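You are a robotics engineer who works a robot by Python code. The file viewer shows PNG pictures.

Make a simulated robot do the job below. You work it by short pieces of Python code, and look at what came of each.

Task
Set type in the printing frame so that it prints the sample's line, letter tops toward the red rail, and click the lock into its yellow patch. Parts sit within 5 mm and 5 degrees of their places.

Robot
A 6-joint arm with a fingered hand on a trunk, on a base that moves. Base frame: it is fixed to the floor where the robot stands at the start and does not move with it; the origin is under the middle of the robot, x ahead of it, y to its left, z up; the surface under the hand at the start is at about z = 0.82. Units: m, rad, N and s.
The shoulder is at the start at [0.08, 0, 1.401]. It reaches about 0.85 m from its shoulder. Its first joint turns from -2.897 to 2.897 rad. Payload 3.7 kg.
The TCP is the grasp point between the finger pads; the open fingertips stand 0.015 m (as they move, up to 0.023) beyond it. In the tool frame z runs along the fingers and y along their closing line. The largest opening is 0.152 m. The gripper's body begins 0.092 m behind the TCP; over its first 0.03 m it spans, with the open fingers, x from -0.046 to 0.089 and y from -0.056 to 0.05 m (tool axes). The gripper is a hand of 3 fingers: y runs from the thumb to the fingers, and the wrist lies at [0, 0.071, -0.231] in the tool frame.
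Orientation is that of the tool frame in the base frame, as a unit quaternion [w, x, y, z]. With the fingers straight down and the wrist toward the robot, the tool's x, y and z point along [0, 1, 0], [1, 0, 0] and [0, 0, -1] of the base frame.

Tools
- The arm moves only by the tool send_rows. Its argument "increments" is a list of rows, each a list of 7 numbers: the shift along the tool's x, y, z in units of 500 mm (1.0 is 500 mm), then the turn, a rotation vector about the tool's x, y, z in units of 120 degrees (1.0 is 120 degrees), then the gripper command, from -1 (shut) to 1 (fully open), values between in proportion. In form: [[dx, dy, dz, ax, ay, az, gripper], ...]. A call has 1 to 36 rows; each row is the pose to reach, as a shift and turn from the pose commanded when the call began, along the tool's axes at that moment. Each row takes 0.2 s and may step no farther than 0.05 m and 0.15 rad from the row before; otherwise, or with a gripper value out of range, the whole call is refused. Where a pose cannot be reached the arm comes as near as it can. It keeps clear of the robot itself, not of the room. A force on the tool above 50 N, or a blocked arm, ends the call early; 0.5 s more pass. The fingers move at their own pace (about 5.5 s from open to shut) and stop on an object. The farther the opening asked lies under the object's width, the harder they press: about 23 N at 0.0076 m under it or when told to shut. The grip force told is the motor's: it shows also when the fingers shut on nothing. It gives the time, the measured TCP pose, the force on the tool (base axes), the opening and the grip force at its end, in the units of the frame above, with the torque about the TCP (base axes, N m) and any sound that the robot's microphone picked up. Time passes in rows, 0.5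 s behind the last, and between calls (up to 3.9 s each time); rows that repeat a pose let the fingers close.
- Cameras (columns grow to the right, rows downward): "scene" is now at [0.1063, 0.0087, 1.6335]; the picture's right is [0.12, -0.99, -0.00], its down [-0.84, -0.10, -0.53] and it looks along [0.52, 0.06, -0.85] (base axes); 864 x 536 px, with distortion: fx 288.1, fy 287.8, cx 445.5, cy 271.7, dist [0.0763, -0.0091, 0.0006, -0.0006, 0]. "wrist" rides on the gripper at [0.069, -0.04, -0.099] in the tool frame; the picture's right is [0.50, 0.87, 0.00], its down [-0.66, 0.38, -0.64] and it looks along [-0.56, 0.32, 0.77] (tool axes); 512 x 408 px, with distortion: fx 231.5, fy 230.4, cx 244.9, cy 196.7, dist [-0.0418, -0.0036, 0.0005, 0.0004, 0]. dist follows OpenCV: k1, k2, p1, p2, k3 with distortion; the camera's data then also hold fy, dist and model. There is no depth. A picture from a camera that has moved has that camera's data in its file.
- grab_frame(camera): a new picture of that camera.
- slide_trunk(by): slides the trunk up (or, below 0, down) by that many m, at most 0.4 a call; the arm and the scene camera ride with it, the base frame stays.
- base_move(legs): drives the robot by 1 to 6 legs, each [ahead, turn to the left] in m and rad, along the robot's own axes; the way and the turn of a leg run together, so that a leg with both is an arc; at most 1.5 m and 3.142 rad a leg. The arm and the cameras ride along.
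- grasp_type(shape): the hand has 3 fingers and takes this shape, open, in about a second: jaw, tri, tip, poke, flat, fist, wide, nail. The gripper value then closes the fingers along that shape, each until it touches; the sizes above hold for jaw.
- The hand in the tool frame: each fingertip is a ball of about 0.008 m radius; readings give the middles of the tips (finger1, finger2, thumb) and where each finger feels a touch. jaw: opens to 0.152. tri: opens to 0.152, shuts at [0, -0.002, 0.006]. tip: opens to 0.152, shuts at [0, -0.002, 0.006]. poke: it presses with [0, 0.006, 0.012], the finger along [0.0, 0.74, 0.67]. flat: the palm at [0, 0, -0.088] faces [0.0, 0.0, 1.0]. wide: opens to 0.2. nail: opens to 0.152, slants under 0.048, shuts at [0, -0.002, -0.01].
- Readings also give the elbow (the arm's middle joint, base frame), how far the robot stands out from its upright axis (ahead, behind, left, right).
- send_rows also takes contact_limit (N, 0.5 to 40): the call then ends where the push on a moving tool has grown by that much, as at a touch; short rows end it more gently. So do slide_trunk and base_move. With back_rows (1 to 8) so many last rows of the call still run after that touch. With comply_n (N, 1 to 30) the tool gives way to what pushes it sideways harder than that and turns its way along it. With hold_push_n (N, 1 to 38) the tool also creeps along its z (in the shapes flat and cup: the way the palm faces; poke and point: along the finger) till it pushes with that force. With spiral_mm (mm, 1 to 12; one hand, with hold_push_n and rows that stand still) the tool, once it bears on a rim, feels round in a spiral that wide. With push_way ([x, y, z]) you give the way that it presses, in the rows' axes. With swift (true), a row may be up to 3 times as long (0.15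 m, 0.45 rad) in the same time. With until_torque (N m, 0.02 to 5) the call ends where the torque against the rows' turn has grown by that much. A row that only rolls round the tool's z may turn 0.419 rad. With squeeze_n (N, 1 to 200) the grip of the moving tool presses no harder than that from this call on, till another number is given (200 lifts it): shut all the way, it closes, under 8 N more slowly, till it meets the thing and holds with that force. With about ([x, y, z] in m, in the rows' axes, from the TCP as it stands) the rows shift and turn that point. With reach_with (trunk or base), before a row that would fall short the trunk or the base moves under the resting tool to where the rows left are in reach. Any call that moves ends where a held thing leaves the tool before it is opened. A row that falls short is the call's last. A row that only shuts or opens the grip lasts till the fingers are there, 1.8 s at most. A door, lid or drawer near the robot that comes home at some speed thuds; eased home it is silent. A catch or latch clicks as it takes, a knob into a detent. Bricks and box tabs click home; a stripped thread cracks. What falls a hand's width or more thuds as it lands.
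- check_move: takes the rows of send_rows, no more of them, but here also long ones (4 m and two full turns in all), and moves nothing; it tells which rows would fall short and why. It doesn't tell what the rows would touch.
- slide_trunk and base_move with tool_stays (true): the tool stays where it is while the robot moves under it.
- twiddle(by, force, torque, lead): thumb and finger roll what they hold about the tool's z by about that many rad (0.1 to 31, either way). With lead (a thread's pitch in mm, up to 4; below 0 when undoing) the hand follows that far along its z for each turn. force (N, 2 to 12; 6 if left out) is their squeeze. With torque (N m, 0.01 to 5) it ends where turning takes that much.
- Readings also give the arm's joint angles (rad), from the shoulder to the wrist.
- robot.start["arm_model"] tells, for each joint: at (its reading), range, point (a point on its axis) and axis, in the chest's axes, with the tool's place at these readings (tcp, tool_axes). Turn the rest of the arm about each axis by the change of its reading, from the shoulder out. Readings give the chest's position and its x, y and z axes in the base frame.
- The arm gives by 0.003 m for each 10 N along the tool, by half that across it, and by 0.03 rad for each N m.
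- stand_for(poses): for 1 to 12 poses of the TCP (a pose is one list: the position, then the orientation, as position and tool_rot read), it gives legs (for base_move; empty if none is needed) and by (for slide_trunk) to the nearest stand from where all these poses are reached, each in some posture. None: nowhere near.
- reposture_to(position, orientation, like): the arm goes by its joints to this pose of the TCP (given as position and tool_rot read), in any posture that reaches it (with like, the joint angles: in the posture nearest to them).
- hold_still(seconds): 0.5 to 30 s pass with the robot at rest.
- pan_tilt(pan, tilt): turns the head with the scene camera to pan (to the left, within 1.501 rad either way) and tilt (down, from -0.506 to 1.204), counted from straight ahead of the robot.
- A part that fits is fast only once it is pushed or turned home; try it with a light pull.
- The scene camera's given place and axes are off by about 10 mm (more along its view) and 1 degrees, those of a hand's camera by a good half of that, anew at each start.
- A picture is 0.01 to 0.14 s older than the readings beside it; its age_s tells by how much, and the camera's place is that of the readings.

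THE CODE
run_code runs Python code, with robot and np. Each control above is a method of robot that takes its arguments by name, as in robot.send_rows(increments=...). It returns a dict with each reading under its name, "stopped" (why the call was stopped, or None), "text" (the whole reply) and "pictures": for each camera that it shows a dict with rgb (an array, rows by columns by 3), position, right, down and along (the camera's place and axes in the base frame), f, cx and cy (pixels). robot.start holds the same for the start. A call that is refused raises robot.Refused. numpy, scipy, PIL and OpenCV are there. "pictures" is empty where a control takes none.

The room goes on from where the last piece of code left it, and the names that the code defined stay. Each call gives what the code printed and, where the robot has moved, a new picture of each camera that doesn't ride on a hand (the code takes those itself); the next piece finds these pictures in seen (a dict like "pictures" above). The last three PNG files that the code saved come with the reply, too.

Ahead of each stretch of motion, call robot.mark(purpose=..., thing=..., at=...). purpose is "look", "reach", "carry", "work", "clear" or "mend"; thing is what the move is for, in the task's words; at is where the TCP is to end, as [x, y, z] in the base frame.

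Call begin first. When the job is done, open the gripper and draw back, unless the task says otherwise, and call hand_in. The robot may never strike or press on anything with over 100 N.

Request:
begin()

```text
The code runs in /workdir/runs/start0.
t: 0.0
position: [0.4981, -0.3327, 1.0276]
tool_rot: [0.001, 0.707, 0.707, -0.001]
ft_force: [0.2, -0.4, 0.4]
torque: [-0.02, -0.02, -0.02]
gripper_width: 0.1517
finger_force: 0.0
shape: jaw
fingertips: [[0.0726, 0.042, 0.0058], [-0.0727, 0.042, 0.0063], [-0.0006, -0.0844, 0.0058]]
joint angles: [0.597, 1.253, 0.0, 0.187, -0.412, -2.011, -0.665]
elbow: [0.3567, -0.1883, 1.3297]
trunk travel left (down, up): [-0.761, 0.079]
robot x, y, heading: [0.0018, 0.0035, 0.001]
stands out: [0.63, 0.268, 0.304, 0.418]
chest position: [-0.0004, -0.0004, 1.4001]
chest axes: [[1.0, 0.0, 0.0], [0.0, 1.0, 0.0001], [0.0, -0.0001, 1.0]]
head pan, tilt: [0.115, 1.014]
at 0 s; pictures: scene
```

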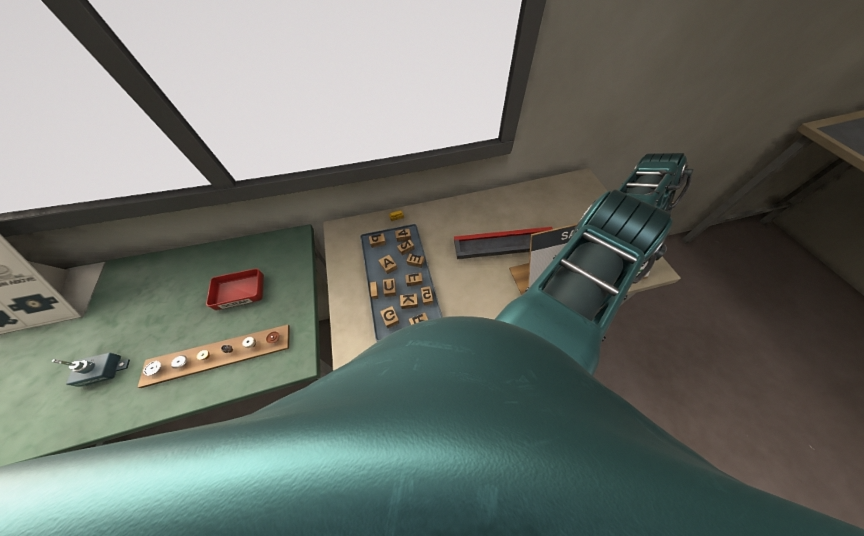

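```python
from PIL import Image
import cv2
print(robot.start.keys())
print(robot.start['arm_model'])
s=robot.grab_frame(camera='scene'); w=robot.grab_frame(camera='wrist')
print(s['text']); print(w['text'])
ps=s['pictures']['scene']; pw=w['pictures']['wrist']
print({k:v for k,v in ps.items() if k!='rgb'}); print({k:v for k,v in pw.items() if k!='rgb'})
Image.fromarray(ps['rgb']).crop((320,160,700,360)).resize((1520,800),Image.LANCZOS).save('s0.png')
Image.fromarray(pw['rgb']).resize((1280,1020),Image.LANCZOS).save('w0.png')
```

```text
dict_keys(['stopped', 'text', 't', 'position', 'tool_rot', 'ft_force', 'torque', 'gripper_width', 'finger_force', 'shape', 'fingertips', 'joint angles', 'elbow', 'trunk travel left (down, up)', 'robot x, y, heading', 'stands out', 'chest position', 'chest axes', 'head pan, tilt', 'pictures', 'arm_model'])
{'at': [0.59743, 1.25384, 0.0, 0.18692, -0.4112, -2.0101, -0.66445], 'range': [[-2.86234, 2.86234], [-1.15192, 2.16421], [0.0, 0.0], [0.03491, 2.56563], [-2.86234, 2.86234], [-2.00713, 0.95993], [-3.00197, 3.00197]], 'point': [[0.0799, 0.0002, 0.0983], [0.0799, 0.0002, 0.0001], [0.1604, -0.0546, -0.0318], [0.3571, -0.1884, -0.073], [0.422, -0.2326, -0.1186], [0.5679, -0.3319, -0.1417], [0.523, -0.332, -0.1954]], 'axis': [[0.0, -0.0001, -1.0], [-0.5626, -0.8267, 0.0001], [0.0, 0.0, 0.0], [-0.5626, -0.8267, 0.0001], [0.8198, -0.5578, -0.1297], [-0.4728, -0.7869, 0.3964], [-0.6411, -0.0014, -0.7674]], 'slides': [False, False, False, False, False, False, False], 'tcp': [0.4976, -0.3322, -0.3724], 'tool_axes': [[-0.0005, 1.0, -0.0015], [1.0, 0.0005, 0.0022], [0.0022, -0.0015, -1.0]]}
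taken
taken
{'position': array([0.1063, 0.0087, 1.6335]), 'right': array([ 1.150e-01, -9.934e-01, -1.000e-04]), 'down': array([-0.8438, -0.0977, -0.5277]), 'along': array([ 0.5242,  0.0608, -0.8494]), 'f': 288.1, 'cx': 445.5, 'cy': 271.7, 'fy': 287.8, 'dist': array([ 0.0763, -0.0091,  0.0006, -0.0006,  0.    ]), 'model': 'radial', 'age_s': 0.033}
{'position': array([ 0.4558, -0.2626,  1.1269]), 'right': array([0.8655, 0.5009, 0.0019]), 'down': array([ 0.3817, -0.6619,  0.6452]), 'along': array([ 0.3244, -0.5576, -0.764 ]), 'f': 231.5, 'cx': 244.9, 'cy': 196.7, 'fy': 230.4, 'dist': array([-0.0418, -0.0036,  0.0005,  0.0004,  0.    ]), 'model': 'radial', 'age_s': 0.045}
at 0 s; pictures: s0.png, w0.png
```

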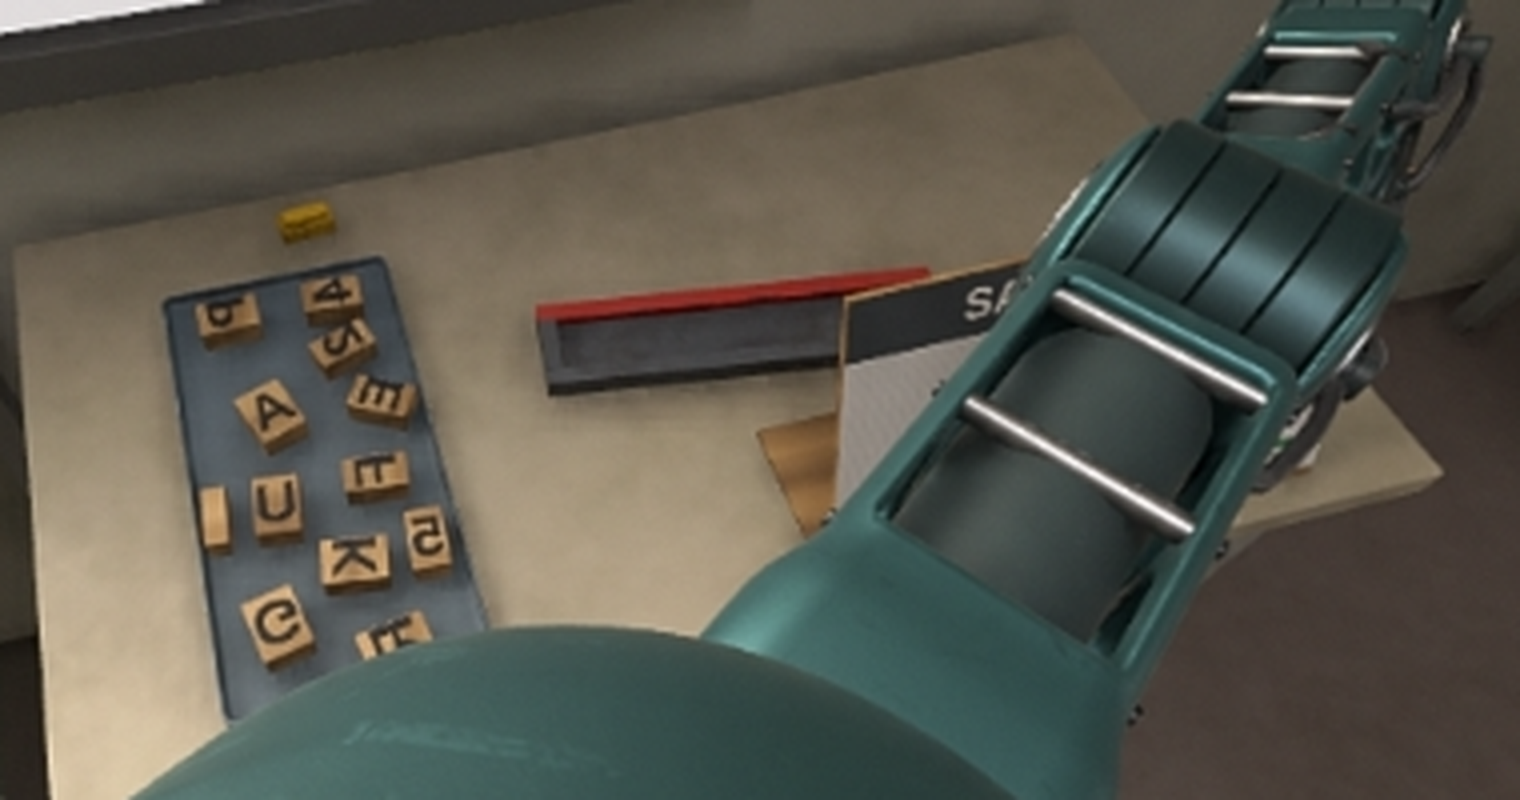

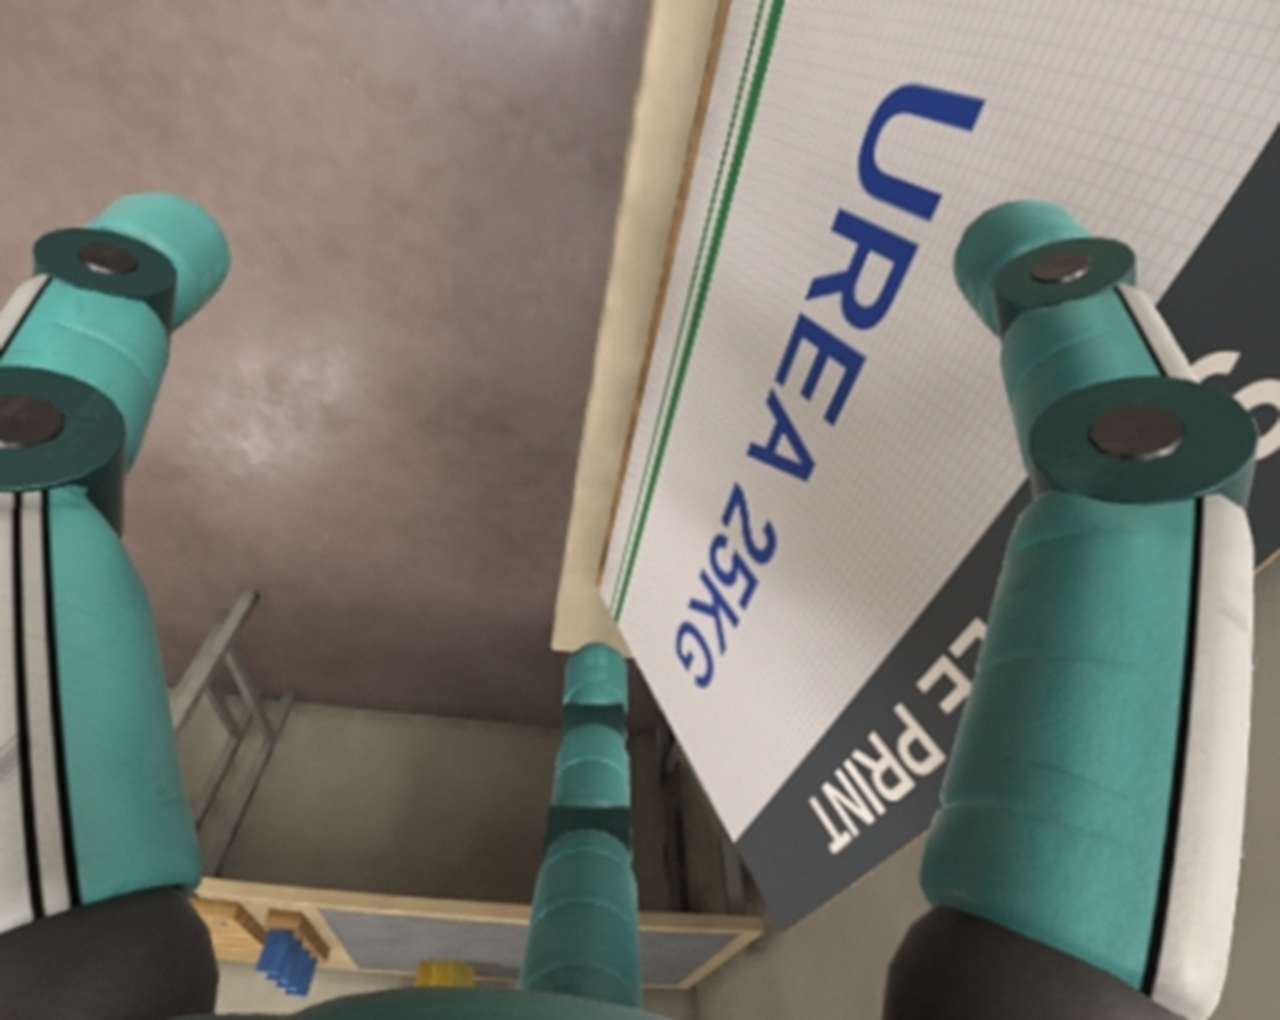

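```python
from scipy.spatial.transform import Rotation as Rot
from PIL import ImageDraw
def KD(p): return np.array([[p['f'],0,p['cx']],[0,p['fy'],p['cy']],[0,0,1.]]), np.array(p['dist'],float)
def RC(p):
    M=np.array([p['right'],p['down'],p['along']],float)
    u,_,vt=np.linalg.svd(M); return u@vt
def proj(p,X):
    X=np.asarray(X,float); sh=X.shape[:-1]
    c=(X.reshape(-1,3)-p['position'])@RC(p).T
    x=c[:,0]/c[:,2]; y=c[:,1]/c[:,2]; k1,k2,p1,p2,k3=p['dist']
    r2=x*x+y*y; g=1+k1*r2+k2*r2**2+k3*r2**3
    xd=x*g+2*p1*x*y+p2*(r2+2*x*x); yd=y*g+p1*(r2+2*y*y)+2*p2*x*y
    uv=np.stack([p['f']*xd+p['cx'],p['fy']*yd+p['cy']],-1)
    uv[(c[:,2]<=0)|(r2>4)]=-1e4
    return uv.reshape(sh+(2,))
def ray(p,uv):
    K,D=KD(p); uv=np.asarray(uv,float).reshape(-1,1,2)
    n=cv2.undistortPointsIter(uv,K,D,None,None,(cv2.TERM_CRITERIA_COUNT|cv2.TERM_CRITERIA_EPS,50,1e-9)).reshape(-1,2)
    d=np.c_[n,np.ones(len(n))]@RC(p); return d/np.linalg.norm(d,axis=1,keepdims=True)
def unproj(p,uv,z):
    d=ray(p,uv); t=(z-p['position'][2])/d[:,2]; return np.squeeze(p['position']+d*t[:,None])
def topdown(p,x0,x1,y0,y1,z,res=0.0005,grid=0.05):
    xs=np.arange(x1,x0,-res); ys=np.arange(y1,y0,-res)
    Y,X=np.meshgrid(ys,xs); uv=proj(p,np.stack([X,Y,np.full_like(X,z)],-1)).astype(np.float32)
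    im=Image.fromarray(np.clip(cv2.remap(p['rgb'].astype(np.float32),uv[...,0],uv[...,1],cv2.INTER_CUBIC),0,255).astype(np.uint8))
    d=ImageDraw.Draw(im)
    if grid:
        for gx in np.arange(np.ceil(x0/grid)*grid,x1,grid):
            v=(x1-gx)/res; d.line([0,v,12,v],fill=(0,255,0)); d.text((14,v-5),'%.2f'%gx,fill=(0,255,0))
            for gy in np.arange(np.ceil(y0/grid)*grid,y1,grid):
                u=(y1-gy)/res; d.line([u-2,v,u+2,v],fill=(0,255,0)); d.line([u,v-2,u,v+2],fill=(0,255,0))
        for gy in np.arange(np.ceil(y0/grid)*grid,y1,grid):
            u=(y1-gy)/res; d.line([u,0,u,12],fill=(0,255,0)); d.text((u-10,14),'%.2f'%gy,fill=(0,255,0))
    return im
def grab(cam,n=6):
    fs=[robot.grab_frame(camera=cam)['pictures'][cam] for _ in range(n)]
    p=dict(fs[-1]); p['rgb']=np.mean([f['rgb'].astype(float) for f in fs],0).round().astype(np.uint8); return p
S0=grab('scene'); W0=grab('wrist')
topdown(S0,0.35,0.9,-0.7,0.45,0.82,res=0.0008).save('td0.png')
topdown(S0,0.38,0.85,0.0,0.4,0.84,res=0.0004).save('td1.png')
print(robot.grab_frame(camera='scene').keys())
```

```text
dict_keys(['stopped', 'text', 'taken', 'pictures'])
at 0 s; pictures: td0.png, td1.png
```

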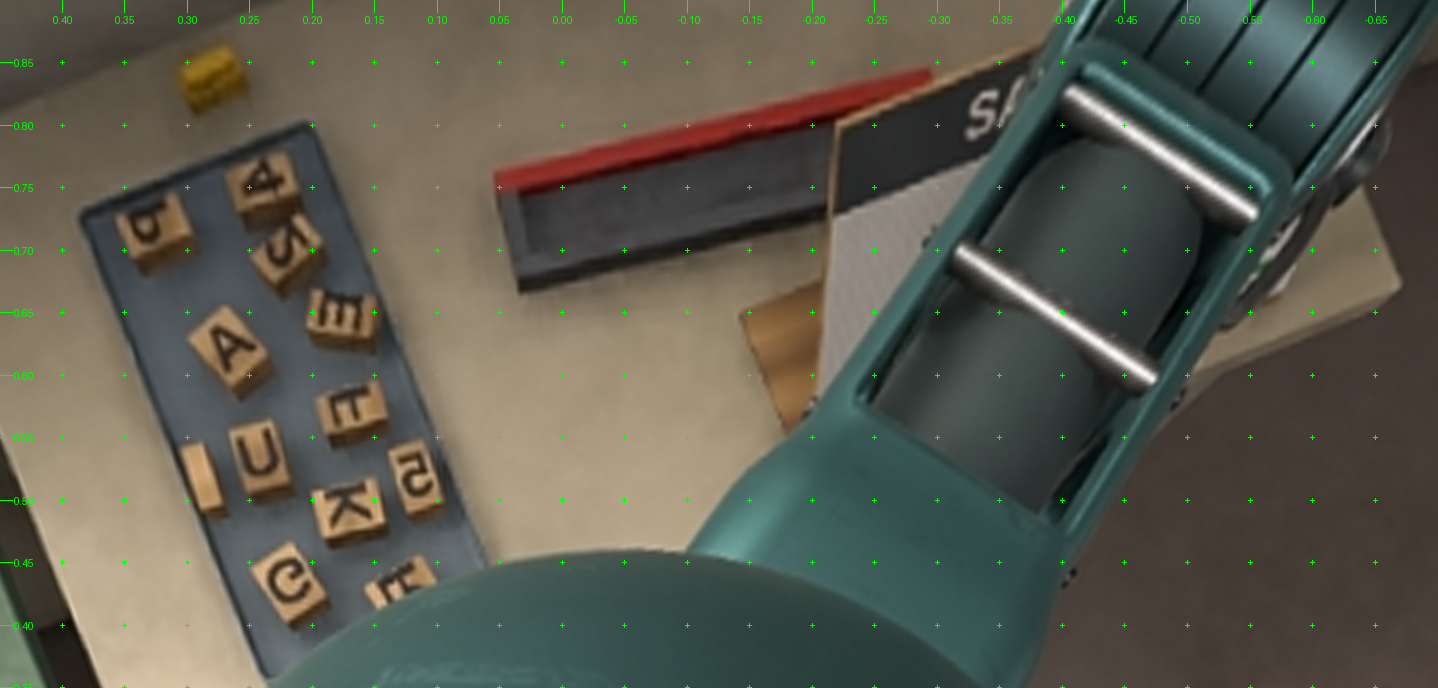

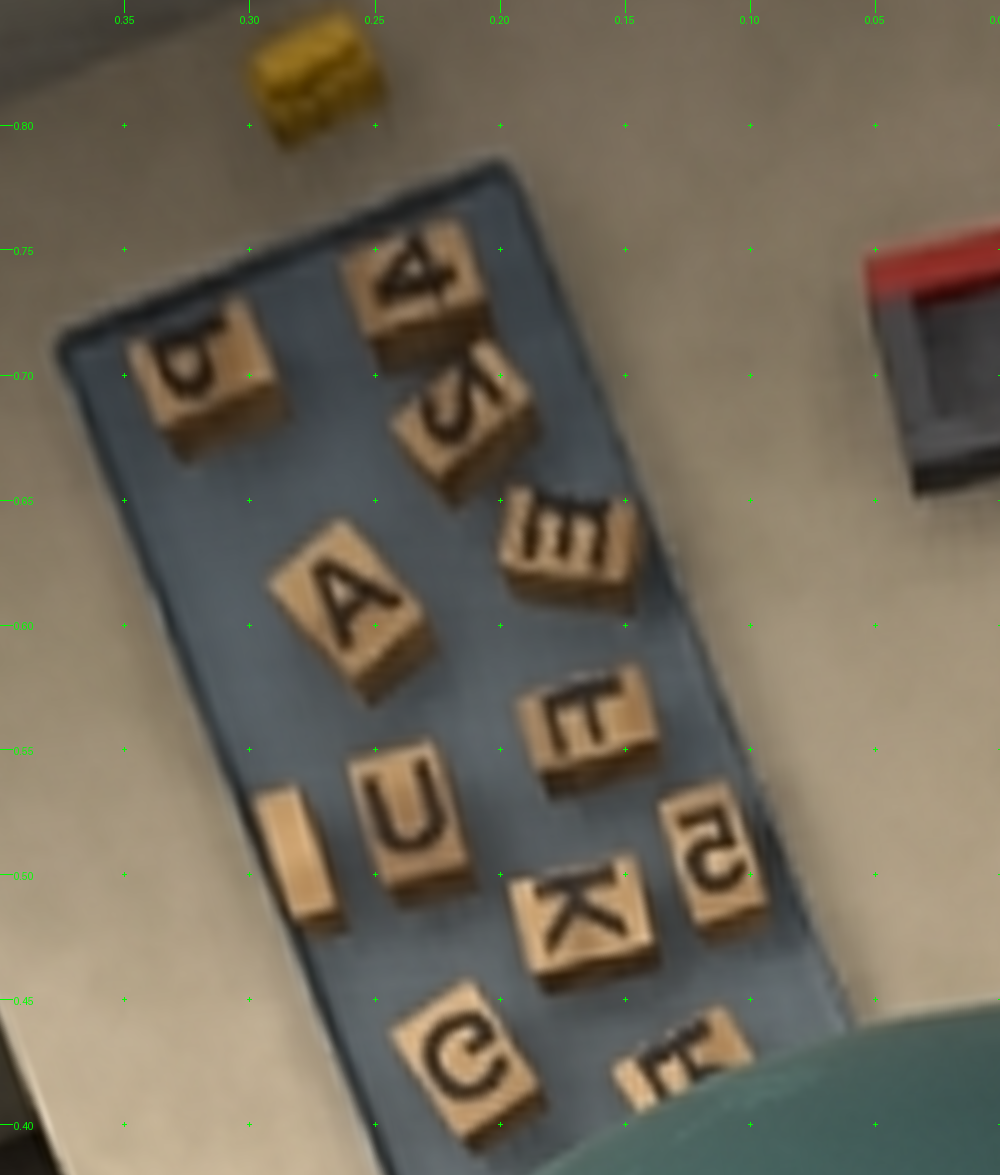

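```python
AM=robot.start['arm_model']
q0=np.array(AM['at']); JP=np.array(AM['point']); JA=np.array(AM['axis']); JR=np.array(AM['range'])
T0p=np.array(AM['tcp']); T0R=np.array(AM['tool_axes']).T
IDX=[0,1,3,4,5,6]
def fk(q,links=False):
    R=np.eye(3); t=np.zeros(3); pts=[]
    for i in IDX:
        pts.append(R@JP[i]+t)
        Ri=Rot.from_rotvec(JA[i]/np.linalg.norm(JA[i])*(q[i]-q0[i])).as_matrix()
        t=t+R@(JP[i]-Ri@JP[i]); R=R@Ri
    if links: return R@T0p+t,R@T0R,np.array(pts)
    return R@T0p+t,R@T0R
from scipy.optimize import least_squares
def ik(p,R,qi,chest=np.array([0,0,1.4]),hd=0.):
    Rz=Rot.from_euler('z',hd).as_matrix()
    p=Rz.T@(np.array(p)-chest); R=Rz.T@R
    def f(x):
        q=np.zeros(7); q[IDX]=x; a,B=fk(q)
        return np.r_[a-p,0.2*Rot.from_matrix(B@R.T).as_rotvec()]
    x0=np.clip(np.array(qi)[IDX],JR[IDX,0]+1e-4,JR[IDX,1]-1e-4)
    r=least_squares(f,x0,bounds=(JR[IDX,0],JR[IDX,1]),xtol=1e-6,ftol=1e-8,max_nfev=40)
    q=np.zeros(7); q[IDX]=r.x; return q,np.linalg.norm(r.fun)
def Rdown(yaw_deg):
    # yaw = heading of the tool's y axis (thumb -> fingers) in the base frame
    a=np.radians(yaw_deg); y=np.array([np.cos(a),np.sin(a),0]); z=np.array([0,0,-1.]); return np.c_[np.cross(y,z),y,z]
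np.set_printoptions(precision=4,suppress=True,linewidth=160)
for P in [(0.42,0.2,0.84),(0.68,0.22,0.84),(0.82,0.275,0.84),(0.71,0.0,0.84),(0.78,-0.27,0.84)]:
    print(P)
    for yaw in range(0,360,30):
        q,e=ik(P,Rdown(yaw),[0,1,0,0.8,0,-1,np.clip(np.radians(((-yaw+180)%360)-180),-2.9,2.9)])
        q2,e2=ik(P,Rdown(yaw),[0,1,0,0.8,0,-1,np.clip(np.radians(((yaw+180)%360)-180),-2.9,2.9)])
        if e2<e: q,e=q2,e2
        print('  ',yaw,q.round(2),round(e,4))
# card
print('card bottom',unproj(W0,np.array([[598,585],[720,0]])/2.5,0.82))
print('table edge',unproj(W0,np.array([[553,648],[652,0]])/2.5,0.82), unproj(S0,[[320+1442/4,160+473/4],[320+1240/4,160+525/4]],0.82))
```

```text
(0.42, 0.2, 0.84)
   0 [-0.46  0.64  0.    0.7   0.32 -2.01  0.5 ] 0.0208
   30 [-0.53  0.74  0.    0.5   0.   -2.01  0.01] 0.0212
   60 [-0.6   0.65  0.    0.69 -0.31 -2.01 -0.49] 0.0209
   90 [-0.67  0.43  0.    1.15 -0.58 -1.99 -1.03] 0.0
   120 [-0.71  0.31  0.    1.34 -0.7  -1.75 -1.48] 0.0
   150 [-0.7   0.2   0.    1.5  -0.65 -1.45 -1.92] 0.0
   180 [-0.64  0.11  0.    1.62 -0.43 -1.17 -2.45] 0.0
   210 [-0.59  0.07  0.    1.66 -0.12 -1.03 -3.  ] 0.0152
   240 [-0.43  0.11  0.    1.62  0.42 -1.16  2.47] 0.0
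   270 [-0.36  0.19  0.    1.51  0.65 -1.44  1.93] 0.0
   300 [-0.35  0.31  0.    1.34  0.7  -1.74  1.49] 0.0
   330 [-0.39  0.42  0.    1.16  0.59 -1.98  1.04] 0.0
(0.68, 0.22, 0.84)
   0 [-0.32  0.98  0.    0.24  0.2  -1.48  0.27] 0.115
   30 [-0.37  0.99  0.    0.24 -0.1  -1.5  -0.13] 0.1167
   60 [-0.41  0.98  0.    0.24 -0.39 -1.41 -0.53] 0.1092
   90 [-0.43  0.96  0.    0.24 -0.63 -1.24 -0.9 ] 0.0942
   120 [-0.44  0.94  0.    0.24 -0.79 -1.   -1.25] 0.0749
   150 [-0.43  0.92  0.    0.24  2.31  0.71  1.48] 0.0558
   180 [-0.39  0.91  0.    0.24 -0.57 -0.43 -2.31] 0.0426
   210 [-0.33  0.91  0.    0.24  0.33 -0.36  2.69] 0.0404
   240 [-0.29  0.92  0.    0.24 -2.35  0.61 -1.31] 0.0503
   270 [-0.26  0.93  0.    0.24 -2.32  0.9  -1.76] 0.068
   300 [-0.26  0.95  0.    0.24  0.69 -1.16  1.02] 0.0878
   330 [-0.28  0.97  0.    0.24  0.48 -1.36  0.66] 0.1047
(0.82, 0.275, 0.84)
   0 [-0.34  1.02  0.    0.24  0.22 -1.25  0.26] 0.2149
   30 [-0.37  1.02  0.    0.24 -0.1  -1.27 -0.12] 0.2164
   60 [-0.39  1.01  0.    0.24 -0.41 -1.18 -0.49] 0.2096
   90 [-0.41  1.    0.    0.24 -0.67 -1.01 -0.83] 0.1961
   120 [-0.41  0.98  0.    0.24  2.28  0.79  1.99] 0.1794
   150 [-0.4   0.97  0.    0.24  2.17  0.53  1.64] 0.1638
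   180 [-0.38  0.96  0.    0.24 -0.81 -0.26 -2.07] 0.1536
   210 [-0.35  0.95  0.    0.24  0.51 -0.18  2.51] 0.1519
   240 [-0.32  0.96  0.    0.24 -2.18  0.43 -1.49] 0.1593
   270 [-0.3   0.97  0.    0.24 -2.22  0.7  -1.87] 0.1734
   300 [-0.3   0.99  0.    0.24  0.75 -0.94  0.95] 0.1903
   330 [-0.31  1.01  0.    0.24  0.51 -1.13  0.62] 0.2053
(0.71, 0.0, 0.84)
   0 [ 0.    0.98  0.    0.24 -0.   -1.52 -0.  ] 0.1115
   30 [-0.04  0.98  0.    0.24 -0.3  -1.47 -0.4 ] 0.1069
   60 [-0.08  0.96  0.    0.24 -0.56 -1.32 -0.78] 0.0941
   90 [-0.09  0.94  0.    0.24 -0.74 -1.1  -1.14] 0.0757
   120 [-0.09  0.93  0.    0.24  2.31  0.82  1.62] 0.0558
   150 [-0.05  0.91  0.    0.24 -0.71 -0.53 -2.05] 0.0398
   180 [-0.02  0.92  0.    0.21 -0.13 -0.34 -3.  ] 0.0343
   210 [ 0.05  0.91  0.    0.24  0.71 -0.53  2.05] 0.0398
   240 [ 0.09  0.93  0.    0.24 -2.31  0.82 -1.62] 0.0558
   270 [ 0.09  0.94  0.    0.24  0.74 -1.1   1.14] 0.0756
   300 [ 0.08  0.96  0.    0.24  0.56 -1.32  0.78] 0.094
   330 [ 0.04  0.98  0.    0.24  0.3  -1.47  0.4 ] 0.1069
(0.78, -0.27, 0.84)
   0 [ 0.35  1.01  0.    0.24 -0.22 -1.3  -0.27] 0.1878
   30 [ 0.32  1.    0.    0.24 -0.51 -1.18 -0.64] 0.1778
   60 [ 0.31  0.98  0.    0.24 -0.74 -0.98 -0.98] 0.1621
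   90 [0.31 0.96 0.   0.24 2.25 0.73 1.83] 0.1444
   120 [0.33 0.95 0.   0.24 2.23 0.46 1.42] 0.1295
   150 [ 0.36  0.94  0.    0.24 -0.41 -0.22 -2.61] 0.1217
   180 [ 0.31  0.97  0.    0.12 -0.37 -0.07 -3.  ] 0.1335
   210 [ 0.42  0.95  0.    0.24 -2.21  0.57 -1.61] 0.1349
   240 [ 0.43  0.97  0.    0.24 -2.3   0.84 -1.97] 0.1515
   270 [ 0.43  0.99  0.    0.24  0.65 -1.07  0.84] 0.1689
   300 [ 0.41  1.    0.    0.24  0.4  -1.24  0.49] 0.1827
   330 [ 0.38  1.01  0.    0.24  0.09 -1.32  0.11] 0.1895
card bottom [[ 0.6256 -0.5777  0.82  ]
 [ 0.4909 -0.2335  0.82  ]]
table edge [[ 0.6327 -0.6741  0.82  ]
 [ 0.4667 -0.2478  0.82  ]] [[ 0.6696 -0.6707  0.82  ]
 [ 0.6034 -0.5109  0.82  ]]
at 0 s; pictures: none, as the robot has not moved
```

```python
def quat(R):
    x,y,z,w=Rot.from_matrix(R).as_quat(); return [w,x,y,z]
def Rq(q): return Rot.from_quat([q[1],q[2],q[3],q[0]]).as_matrix()
def cardpts(v):
    bx,by,th,W,L,lean=v
    u=np.array([np.cos(th),np.sin(th),0]); l=np.array([-np.sin(th),np.cos(th),0]); up=u*np.sin(lean)+np.array([0,0,np.cos(lean)])
    BR=np.array([bx,by,0.825]); return BR,BR+W*l,BR+L*up,BR+W*l+L*up
def dline(p,uv,A,B):
    d=ray(p,uv)[0]; n=np.cross(A-p['position'],B-p['position']); n/=np.linalg.norm(n); return d@n*p['f']
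def res(v):
    BR,BL,TR,TL=cardpts(v)
    r=list(proj(W0,BR)-np.array([598,585])/2.5)+list(proj(W0,TR)-np.array([778,934])/2.5)
    r+=[dline(W0,np.array([720,0])/2.5,BR,BL),dline(W0,np.array([1275,556])/2.5,TR,TL)]
    r+=list(proj(S0,TL)-[320+843/4,160+297/4])+[dline(S0,[320+835/4,160+490/4],BL,TL),dline(S0,[320+1020/4,160+259/4],TR,TL)]
    return r
r=least_squares(res,[0.62,-0.58,0.37,0.44,0.28,0.4]); print(r.x,np.round(r.fun,1)); CARD=cardpts(r.x); print(np.array(CARD))
for poses in [[((0.82,0.275,0.84),200+30)],[((0.78,-0.27,0.84),190)],[((0.78,-0.27,0.84),190),((0.82,0.275,0.84),230),((0.42,0.2,0.84),30),((0.71,0.0,0.84),193)],[((0.71,0.0,0.84),13)],[((0.78,-0.27,0.84),13)]]:
    print(robot.stand_for(poses=[list(p)+quat(Rdown(y)) for p,y in poses])['text'])
# rectified sample
BR,BL,TR,TL=CARD
a,b=np.meshgrid(np.linspace(0,1,1100),np.linspace(0,1,700))
uv=proj(W0,TL+a[...,None]*(TR-TL)+b[...,None]*(BL-TL)).astype(np.float32)
Image.fromarray(cv2.remap(W0['rgb'],uv[...,0],uv[...,1],cv2.INTER_CUBIC)).save('card.png')
```

```text
[ 0.6181 -0.5826  0.3411  0.4114  0.251   0.4763] [-4.5  2.1  2.4 -1.9 -2.8 -3.3  0.8  5.3 -0.3  5.7]
[[ 0.6181 -0.5826  0.825 ]
 [ 0.4805 -0.1949  0.825 ]
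 [ 0.7266 -0.5441  1.0481]
 [ 0.5889 -0.1564  1.0481]]
legs: [[0.0, -0.197], [0.3824, 0.0], [0.0, 0.197]]
by: -0.1
legs: [[0.0, -0.588], [0.2704, 0.0], [0.0, 0.588]]
by: -0.1
legs: None
by: None
legs: None
by: None
legs: None
by: None
at 0 s; pictures: scene, card.png
```

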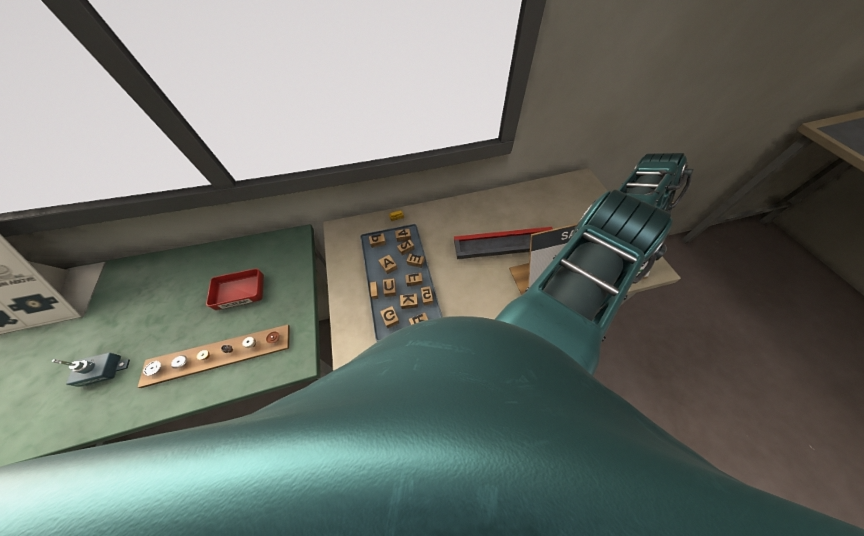

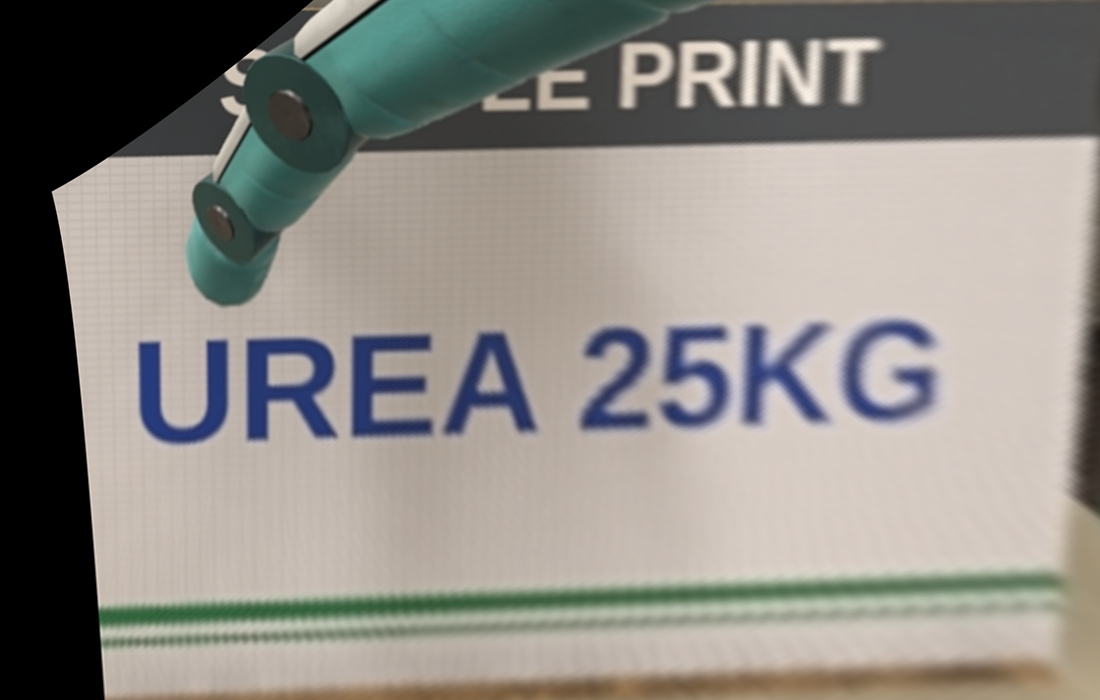

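```python
ST={'r':robot.start}; LOG=[]
def upd(r,show=True):
    ST['r']=r; LOG.append({k:v for k,v in r.items() if k!='pictures'})
    if show: print(r['text'])
    return r
def cur(): return np.array(ST['r']['position'],float),Rq(ST['r']['tool_rot'])
def chest():
    ax=np.array(ST['r']['chest axes']); return np.array(ST['r']['chest position'],float),np.arctan2(ax[0][1],ax[0][0])
def gval(w): return float(np.clip(w/0.152*2-1,-1,1))
def fkw(q,c=None,hd=None):
    if c is None: c,hd=chest()
    Rz=Rot.from_euler('z',hd).as_matrix(); p,R,L=fk(q,True); return Rz@p+c,Rz@R,L@Rz.T+c
def bodypts(q,w=0.07,c=None,hd=None):
    p,R,L=fkw(q,c,hd); out=[]
    for a,b,rad in [(L[1],L[2],0.06),(L[3],L[4],0.05),(L[4],L[5],0.045),(L[5],p+R@[0,0,-0.13],0.05)]:
        for t in np.linspace(0,1,7): out.append(np.r_[a+(b-a)*t,rad])
    out.append(np.r_[p+R@[0.069,-0.04,-0.105],0.028])
    r=w/2+0.008
    for a in (30,150,270):
        d=np.array([np.cos(np.radians(a)),np.sin(np.radians(a)),0])
        out.append(np.r_[p+R@(d*r+[0,0,0.006]),0.009]); out.append(np.r_[p+R@(d*max(r,0.05)+[0,0,-0.04]),0.014])
    return np.array(out)
def dcard(B):
    BR,BL,TR,TL=CARD; e1=BL-BR; e2=TR-BR
    a=np.clip((B[:,:3]-BR)@e1/(e1@e1),0,1); b=np.clip((B[:,:3]-BR)@e2/(e2@e2),0,1)
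    return (np.linalg.norm(B[:,:3]-(BR+a[:,None]*e1+b[:,None]*e2),axis=1)-B[:,3]).min()
def rows_of(poses,ws,base=None):
    p0,R0=base if base is not None else cur(); rows=[]
    if np.isscalar(ws): ws=[ws]*len(poses)
    for (p,R),w in zip(poses,ws):
        rows.append([float(v) for v in np.r_[R0.T@(p-p0)/0.5,Rot.from_matrix(R0.T@R).as_rotvec()/np.radians(120),gval(w)]])
    return rows
def yawof(R): return np.degrees(np.arctan2(R[1,1],R[0,1]))
qs=np.array(robot.start['joint angles'])
qG,e=ik((0.42,0.225,0.94),Rdown(-57),[-0.35,0.31,0,1.34,0.7,-1.74,1.49]); print(qG,e)
from scipy.interpolate import CubicSpline
qm=(qs+qG)/2
for t in np.linspace(0,1,21):
    q=qs+(qG-qs)*t; p,R,L=fkw(q); w=max(0.07,0.152-0.0055*t*30); B=bodypts(q,w)
    print(round(t,2),p.round(3),round(yawof(R)),R[:,2].round(2),'card',round(dcard(B),3),'low',round((B[:28,2]-B[:28,3]).min(),3))
```

```text
[-0.412   0.3819  0.      1.607   0.7675 -1.9897  1.7319] 1.6661935966077694e-14
0.0 [ 0.497 -0.332  1.027] 0 [ 0. -0. -1.] card 0.051 low 1.107
0.05 [ 0.524 -0.313  1.016] -3 [ 0.06 -0.04 -1.  ] card 0.018 low 1.096
0.1 [ 0.549 -0.29   1.007] -6 [ 0.11 -0.08 -0.99] card -0.005 low 1.085
0.15 [ 0.571 -0.266  0.998] -9 [ 0.15 -0.11 -0.98] card -0.006 low 1.075
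0.2 [ 0.59 -0.24  0.99] -12 [ 0.19 -0.14 -0.97] card -0.006 low 1.066
0.25 [ 0.605 -0.212  0.983] -15 [ 0.23 -0.16 -0.96] card -0.005 low 1.058
0.3 [ 0.617 -0.183  0.976] -18 [ 0.25 -0.17 -0.95] card -0.004 low 1.05
0.35 [ 0.626 -0.153  0.97 ] -22 [ 0.28 -0.18 -0.94] card 0.002 low 1.043
0.4 [ 0.63  -0.121  0.964] -26 [ 0.29 -0.19 -0.94] card 0.021 low 1.036
0.45 [ 0.632 -0.089  0.959] -30 [ 0.3  -0.19 -0.93] card 0.04 low 1.031
0.5 [ 0.629 -0.057  0.954] -33 [ 0.31 -0.19 -0.93] card 0.062 low 1.026
0.55 [ 0.623 -0.024  0.95 ] -37 [ 0.3  -0.18 -0.94] card 0.089 low 1.022
0.6 [0.614 0.008 0.946] -40 [ 0.29 -0.17 -0.94] card 0.118 low 1.018
0.65 [0.601 0.04  0.942] -43 [ 0.28 -0.15 -0.95] card 0.149 low 1.016
0.7 [0.584 0.072 0.94 ] -46 [ 0.26 -0.14 -0.96] card 0.181 low 1.014
0.75 [0.564 0.102 0.937] -49 [ 0.23 -0.11 -0.97] card 0.212 low 1.013
0.8 [0.541 0.131 0.936] -51 [ 0.2  -0.09 -0.98] card 0.235 low 1.013
0.85 [0.515 0.158 0.935] -53 [ 0.16 -0.07 -0.99] card 0.256 low 1.013
0.9 [0.485 0.183 0.936] -55 [ 0.11 -0.04 -0.99] card 0.275 low 1.015
0.95 [0.454 0.205 0.937] -56 [ 0.06 -0.02 -1.  ] card 0.295 low 1.017
1.0 [0.42  0.225 0.94 ] -57 [-0.  0. -1.] card 0.314 low 1.02
at 0 s; pictures: none, as the robot has not moved
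```

```python
def tilt_out(R,p,ang,sh=None):
    if sh is None:
        c,hd=chest(); sh=c+0.08*np.array([np.cos(hd),np.sin(hd),0])
    d=np.array(p)-sh; d[2]=0; d/=np.linalg.norm(d)
    return Rot.from_rotvec(np.cross([0,0,-1.],d)*np.radians(ang)).as_matrix()@R
def simulate(poses,ws,q=None,verbose=True):
    c,hd=chest(); q=np.array(ST['r']['joint angles']) if q is None else q
    if np.isscalar(ws): ws=[ws]*len(poses)
    for (p,R),w in zip(poses,ws):
        q,e=ik(p,R,q,c,hd); B=bodypts(q,w)
        if verbose: print(p.round(3),round(yawof(R)),q[IDX].round(2),'err %.4f card %.3f low %.3f'%(e,dcard(B),(B[:28,2]-B[:28,3]).min()))
    return q
p0,R0=cur()
ts=np.array([0,0.35,0.7,1]); sp=CubicSpline(ts,[p0,[0.485,-0.13,1.025],[0.465,0.08,0.995],[0.425,0.22,0.935]])
N=24; P1=[];Wd=[]
for i in range(1,N+1):
    t=i/N; p=sp(t); R=tilt_out(Rdown(-57*t**1.3),p,24*np.sin(np.pi*t)**0.8)
    P1.append((p,R)); Wd.append(max(0.072,0.152-0.0055*i))
simulate(P1,Wd)
print(robot.check_move(increments=rows_of(P1,Wd))['text'])
```

```text
[ 0.496 -0.311  1.028] -1 [ 0.57  1.32  0.03 -0.37 -1.94 -0.56] err 0.0178 card 0.039 low 1.105
[ 0.494 -0.288  1.029] -2 [ 0.54  1.31  0.03 -0.34 -1.96 -0.5 ] err 0.0348 card 0.027 low 1.103
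[ 0.493 -0.265  1.029] -3 [ 0.5   1.31  0.03 -0.3  -1.98 -0.43] err 0.0504 card 0.014 low 1.101
[ 0.491 -0.241  1.029] -5 [ 0.47  1.3   0.03 -0.26 -2.   -0.36] err 0.0648 card 0.002 low 1.098
[ 0.49  -0.216  1.028] -7 [ 0.43  1.29  0.03 -0.22 -2.01 -0.29] err 0.0783 card -0.005 low 1.093
[ 0.488 -0.191  1.028] -9 [ 0.4   1.28  0.03 -0.17 -2.01 -0.22] err 0.0907 card -0.012 low 1.087
[ 0.487 -0.166  1.027] -11 [ 0.36  1.27  0.03 -0.11 -2.01 -0.15] err 0.1020 card 0.003 low 1.081
[ 0.486 -0.14   1.026] -13 [ 0.32  1.26  0.03 -0.06 -2.01 -0.07] err 0.1119 card -0.003 low 1.076
[ 0.484 -0.115  1.024] -16 [ 0.28  1.25  0.03  0.   -2.01  0.  ] err 0.1203 card -0.002 low 1.071
[ 0.482 -0.089  1.022] -19 [ 0.23  1.24  0.03  0.06 -2.01  0.08] err 0.1270 card -0.013 low 1.067
[ 0.481 -0.063  1.019] -22 [ 0.19  1.24  0.03  0.13 -2.01  0.15] err 0.1322 card 0.014 low 1.063
[ 0.479 -0.037  1.016] -25 [ 0.15  1.23  0.03  0.19 -2.01  0.22] err 0.1357 card 0.045 low 1.059
[ 0.476 -0.012  1.013] -28 [ 0.11  1.22  0.03  0.25 -2.01  0.29] err 0.1376 card 0.074 low 1.056
[0.474 0.013 1.009] -30 [ 0.07  1.21  0.03  0.32 -2.01  0.36] err 0.1381 card 0.102 low 1.054
[0.471 0.037 1.005] -33 [ 0.04  1.2   0.03  0.38 -2.01  0.43] err 0.1372 card 0.129 low 1.051
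[0.468 0.061 0.999] -36 [-0.01  1.19  0.03  0.44 -1.99  0.5 ] err 0.1352 card 0.156 low 1.046
[0.464 0.085 0.994] -38 [-0.05  1.17  0.03  0.49 -1.96  0.58] err 0.1321 card 0.178 low 1.040
[0.46  0.107 0.988] -41 [-0.09  1.16  0.03  0.54 -1.93  0.67] err 0.1279 card 0.194 low 1.033
[0.456 0.129 0.981] -43 [-0.14  1.15  0.03  0.59 -1.89  0.76] err 0.1228 card 0.211 low 1.026
[0.451 0.149 0.973] -46 [-0.19  1.13  0.03  0.62 -1.85  0.85] err 0.1168 card 0.229 low 1.019
[0.445 0.169 0.965] -48 [-0.24  1.12  0.03  0.65 -1.8   0.94] err 0.1101 card 0.248 low 1.011
[0.439 0.187 0.955] -51 [-0.28  1.11  0.03  0.68 -1.75  1.03] err 0.1025 card 0.267 low 1.003
[0.432 0.204 0.946] -54 [-0.33  1.09  0.03  0.69 -1.69  1.13] err 0.0940 card 0.286 low 0.994
[0.425 0.22  0.935] -57 [-0.38  1.08  0.03  0.7  -1.64  1.25] err 0.0825 card 0.307 low 0.985
would fall short: row 1, 2, 3, 4, 5, 6, 7, 8, 9, 10, 11, 12, 13, 14, 15, 16, 17, 18, 19, 20, 21, 22, 23, 24 (row 1: joint 3 at its end (1 is at the shoulder); short by 0.02 m and 0.07 rad; another posture of the arm reaches the last pose; with reach_with the robot looks for a place from which the rows are in reach)
fingertips at the last pose, as now bent (base frame): [[0.509, 0.225, 0.93], [0.386, 0.145, 0.93], [0.379, 0.291, 0.93]]
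at 0 s; pictures: scene
```

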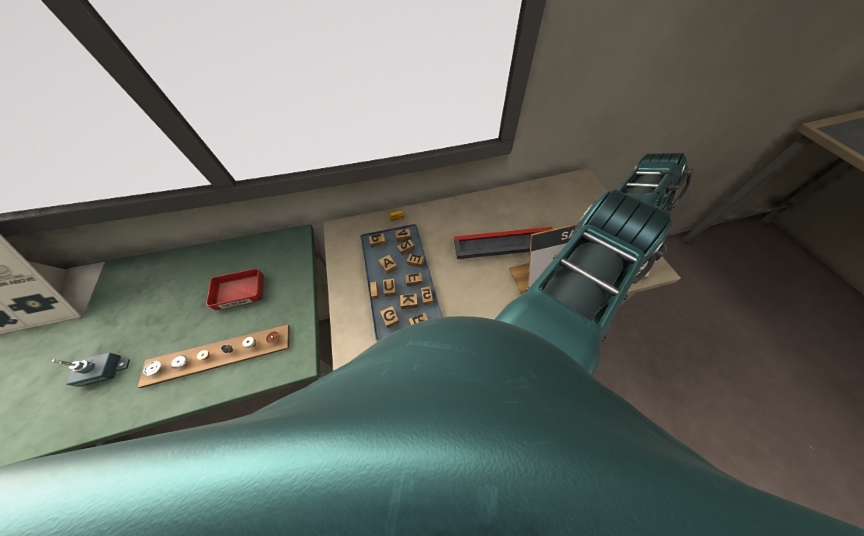

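```python
def jline(qa,qb,w=0.152,n=21,verbose=False):
    m=1
    for t in np.linspace(0,1,n):
        q=qa+(qb-qa)*t; B=bodypts(q,w); d=dcard(B); m=min(m,d)
        if verbose: p,R,L=fkw(q); print(round(t,2),p.round(3),round(yawof(R)),R[:,2].round(2),round(d,3))
    return m
for qb in [[-0.15,0.95,0,0.55,0.3,-1.98,0.5],[-0.25,0.85,0,0.7,0.4,-1.98,0.8],[-0.3,0.8,0,0.8,0.55,-1.98,1.0],[-0.2,1.0,0,0.5,0.3,-1.98,0.6],[-0.2,0.9,0,0.6,0.45,-1.97,0.8],[-0.25,0.92,0,0.62,0.5,-1.97,0.9]]:
    qb=np.array(qb); p,R,L=fkw(qb); print(qb,p.round(3),round(yawof(R)),R[:,2].round(2),round(jline(qs,qb),3))
jline(qs,np.array([-0.2,0.9,0,0.6,0.45,-1.97,0.8]),verbose=True)
```

```text
[-0.15  0.95  0.    0.55  0.3  -1.98  0.5 ] [0.597 0.105 0.939] -18 [ 0.14  0.   -0.99] -0.014
[-0.25  0.85  0.    0.7   0.4  -1.98  0.8 ] [0.564 0.152 0.923] -27 [ 0.1  -0.06 -0.99] -0.008
[-0.3   0.8   0.    0.8   0.55 -1.98  1.  ] [0.54  0.194 0.927] -33 [ 0.05 -0.01 -1.  ] -0.012
[-0.2   1.    0.    0.5   0.3  -1.98  0.6 ] [0.596 0.123 0.954] -20 [ 0.13 -0.05 -0.99] -0.012
[-0.2   0.9   0.    0.6   0.45 -1.97  0.8 ] [0.567 0.139 0.928] -30 [ 0.05 -0.02 -1.  ] -0.014
[-0.25  0.92  0.    0.62  0.5  -1.97  0.9 ] [0.566 0.17  0.944] -32 [ 0.05 -0.02 -1.  ] -0.008
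0.0 [ 0.497 -0.332  1.027] 0 [ 0. -0. -1.] 0.051
0.05 [ 0.515 -0.313  1.02 ] -1 [ 0.03 -0.01 -1.  ] 0.026
0.1 [ 0.532 -0.294  1.014] -2 [ 0.05 -0.03 -1.  ] 0.002
0.15 [ 0.547 -0.273  1.007] -4 [ 0.08 -0.04 -1.  ] -0.002
0.2 [ 0.562 -0.252  1.001] -5 [ 0.1  -0.04 -0.99] -0.005
0.25 [ 0.574 -0.229  0.995] -7 [ 0.12 -0.05 -0.99] -0.003
0.3 [ 0.585 -0.206  0.99 ] -8 [ 0.13 -0.05 -0.99] 0.0
0.35 [ 0.595 -0.183  0.984] -10 [ 0.14 -0.06 -0.99] -0.014
0.4 [ 0.603 -0.159  0.979] -11 [ 0.15 -0.06 -0.99] 0.0
0.45 [ 0.609 -0.134  0.973] -13 [ 0.16 -0.06 -0.98] 0.011
0.5 [ 0.613 -0.109  0.968] -15 [ 0.17 -0.06 -0.98] 0.023
0.55 [ 0.616 -0.084  0.964] -16 [ 0.17 -0.06 -0.98] 0.034
0.6 [ 0.617 -0.059  0.959] -18 [ 0.17 -0.06 -0.98] 0.043
0.65 [ 0.617 -0.034  0.954] -20 [ 0.16 -0.05 -0.99] 0.056
0.7 [ 0.615 -0.008  0.95 ] -21 [ 0.16 -0.05 -0.99] 0.074
0.75 [0.611 0.017 0.946] -23 [ 0.15 -0.05 -0.99] 0.095
0.8 [0.605 0.042 0.942] -24 [ 0.13 -0.04 -0.99] 0.116
0.85 [0.598 0.067 0.938] -26 [ 0.12 -0.04 -0.99] 0.139
0.9 [0.589 0.091 0.934] -27 [ 0.1  -0.03 -0.99] 0.162
0.95 [0.579 0.115 0.931] -29 [ 0.07 -0.03 -1.  ] 0.185
1.0 [0.567 0.139 0.928] -30 [ 0.05 -0.02 -1.  ] 0.208
at 0 s; pictures: none, as the robot has not moved
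```

```python
def sstep(t): t=np.clip(t,0,1); return t*t*(3-2*t)
N=16; P1=[];Wd=[]
pm,Rm,_=fkw(qs)
for i in range(1,N+1):
    t=i/N; q=qs.copy()
    q[0]+= -0.62*sstep((t-0.12)/0.88)
    q[1]+= 0.22*sstep(t/0.5)-0.14*sstep((t-0.68)/0.32)
    q[5]+= 0.02*sstep(t/0.5)
    q[4]+= 0.3*sstep((t-0.4)/0.6); q[6]+=0.5*sstep((t-0.4)/0.6)
    p,R,_=fkw(q); w=max(0.072,0.152-0.0055*i); P1.append((p,R)); Wd.append(w)
    print(i,p.round(3),round(yawof(R)),R[:,2].round(2),round(dcard(bodypts(q,w+0.01)),3))
rows=rows_of(P1,Wd,base=(pm,Rm))
print(np.round(np.linalg.norm(np.diff([pm]+[p for p,_ in P1],axis=0),axis=1),3))
print(robot.check_move(increments=rows)['text'])
```

```text
1 [ 0.5   -0.334  1.032] 0 [ 0.01 -0.01 -1.  ] 0.05
2 [ 0.508 -0.34   1.046] 0 [ 0.03 -0.02 -1.  ] 0.053
3 [ 0.522 -0.342  1.065] 1 [ 0.06 -0.04 -1.  ] 0.053
4 [ 0.543 -0.338  1.088] 3 [ 0.1  -0.06 -0.99] 0.048
5 [ 0.567 -0.326  1.111] 5 [ 0.14 -0.08 -0.99] 0.052
6 [ 0.592 -0.306  1.132] 8 [ 0.18 -0.09 -0.98] 0.068
7 [ 0.616 -0.279  1.147] 11 [ 0.21 -0.09 -0.97] 0.087
8 [ 0.637 -0.244  1.152] 14 [ 0.24 -0.08 -0.97] 0.088
9 [ 0.655 -0.204  1.151] 15 [ 0.26 -0.07 -0.96] 0.075
10 [ 0.671 -0.163  1.151] 15 [ 0.28 -0.06 -0.96] 0.074
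11 [ 0.684 -0.121  1.15 ] 15 [ 0.3  -0.04 -0.95] 0.083
12 [ 0.688 -0.082  1.14 ] 14 [ 0.31 -0.02 -0.95] 0.096
13 [ 0.684 -0.048  1.118] 13 [ 0.29 -0.01 -0.96] 0.11
14 [ 0.675 -0.021  1.093] 12 [ 0.26 -0.   -0.97] 0.125
15 [ 0.665 -0.004  1.073] 11 [ 0.23  0.   -0.97] 0.138
16 [0.661 0.002 1.065] 11 [ 0.22  0.   -0.98] 0.143
[0.006 0.016 0.024 0.031 0.036 0.038 0.039 0.041 0.044 0.044 0.043 0.041 0.041 0.037 0.028 0.011]
every row is in reach
fingertips at the last pose, as now bent (base frame): [[0.691, 0.081, 1.067], [0.716, -0.063, 1.072], [0.583, -0.014, 1.042]]
at 0 s; pictures: scene
```

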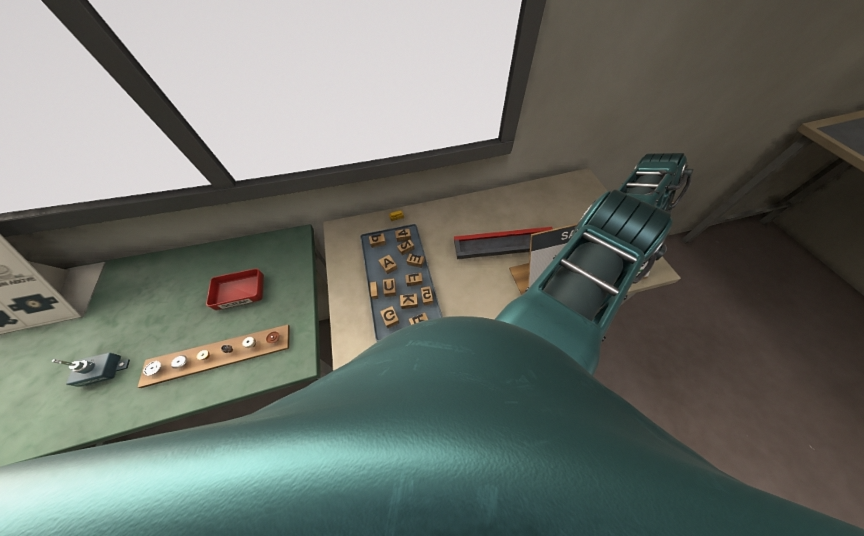

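```python
N=19; P1=[];Wd=[]
for i in range(1,N+1):
    t=i/N; q=qs.copy()
    q[0]+= -0.66*sstep((t-0.10)/0.90)
    q[1]+= 0.20*sstep(t/0.45)-0.22*sstep((t-0.6)/0.4)
    q[5]+= 0.02*sstep(t/0.5)
    q[4]+= 0.35*sstep((t-0.4)/0.6); q[6]+=0.65*sstep((t-0.4)/0.6)
    p,R,_=fkw(q); w=max(0.072,0.152-0.0055*i); P1.append((p,R)); Wd.append(w)
    assert dcard(bodypts(q,w+0.01))>0.04
rows=rows_of(P1,Wd,base=(pm,Rm))
c=robot.check_move(increments=rows)['text']; print(c)
assert c.startswith('every')
robot.mark(purpose='reach',thing='type G',at=[0.42,0.215,0.845])
r=upd(robot.send_rows(increments=rows))
VIEWS=[]
def snap(name,n=6):
    p=grab('wrist',n); p['r']={k:v for k,v in ST['r'].items() if k!='pictures'}; p['name']=name; VIEWS.append(p); return p
W0['r']={k:v for k,v in robot.start.items() if k!='pictures'}; W0['name']='start'; VIEWS.append(W0)
W1=snap('w1'); S1=grab('scene')
def big(p,fn,s=2.5,box=None):
    im=Image.fromarray(p['rgb'])
    if box: im=im.crop(box)
    im.resize((int(im.width*s),int(im.height*s)),Image.LANCZOS).save(fn)
big(W1,'w.png'); big(S1,'s.png',4,(320,160,700,360))
```

```text
every row is in reach
fingertips at the last pose, as now bent (base frame): [[0.663, 0.097, 1.005], [0.675, -0.049, 1.013], [0.544, 0.013, 0.993]]
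t: 4.2
position: [0.6272, 0.022, 1.0091]
tool_rot: [0.065, 0.675, 0.735, 0.029]
ft_force: [-1.3, 0.1, 0.1]
torque: [0.03, 0.04, 0.01]
gripper_width: 0.0723
finger_force: 0.0
shape: jaw
fingertips: [[0.0378, 0.0221, 0.0059], [-0.0381, 0.0217, 0.0068], [-0.0002, -0.0453, 0.0058]]
joint angles: [-0.065, 1.218, 0.0, 0.222, -0.061, -2.005, -0.012]
elbow: [0.4123, 0.019, 1.3171]
joints allow a turn about the tool's z of: [0.349, -0.349]
trunk travel left (down, up): [-0.761, 0.079]
robot x, y, heading: [0.0018, 0.0035, 0.001]
stands out: [0.718, 0.268, 0.304, 0.304]
chest position: [0.0004, -0.0006, 1.4011]
chest axes: [[1.0, 0.0, -0.0001], [0.0, 1.0, -0.0001], [0.0001, 0.0001, 1.0]]
head pan, tilt: [0.115, 1.014]
at 4 s; pictures: scene, w.png, s.png
```

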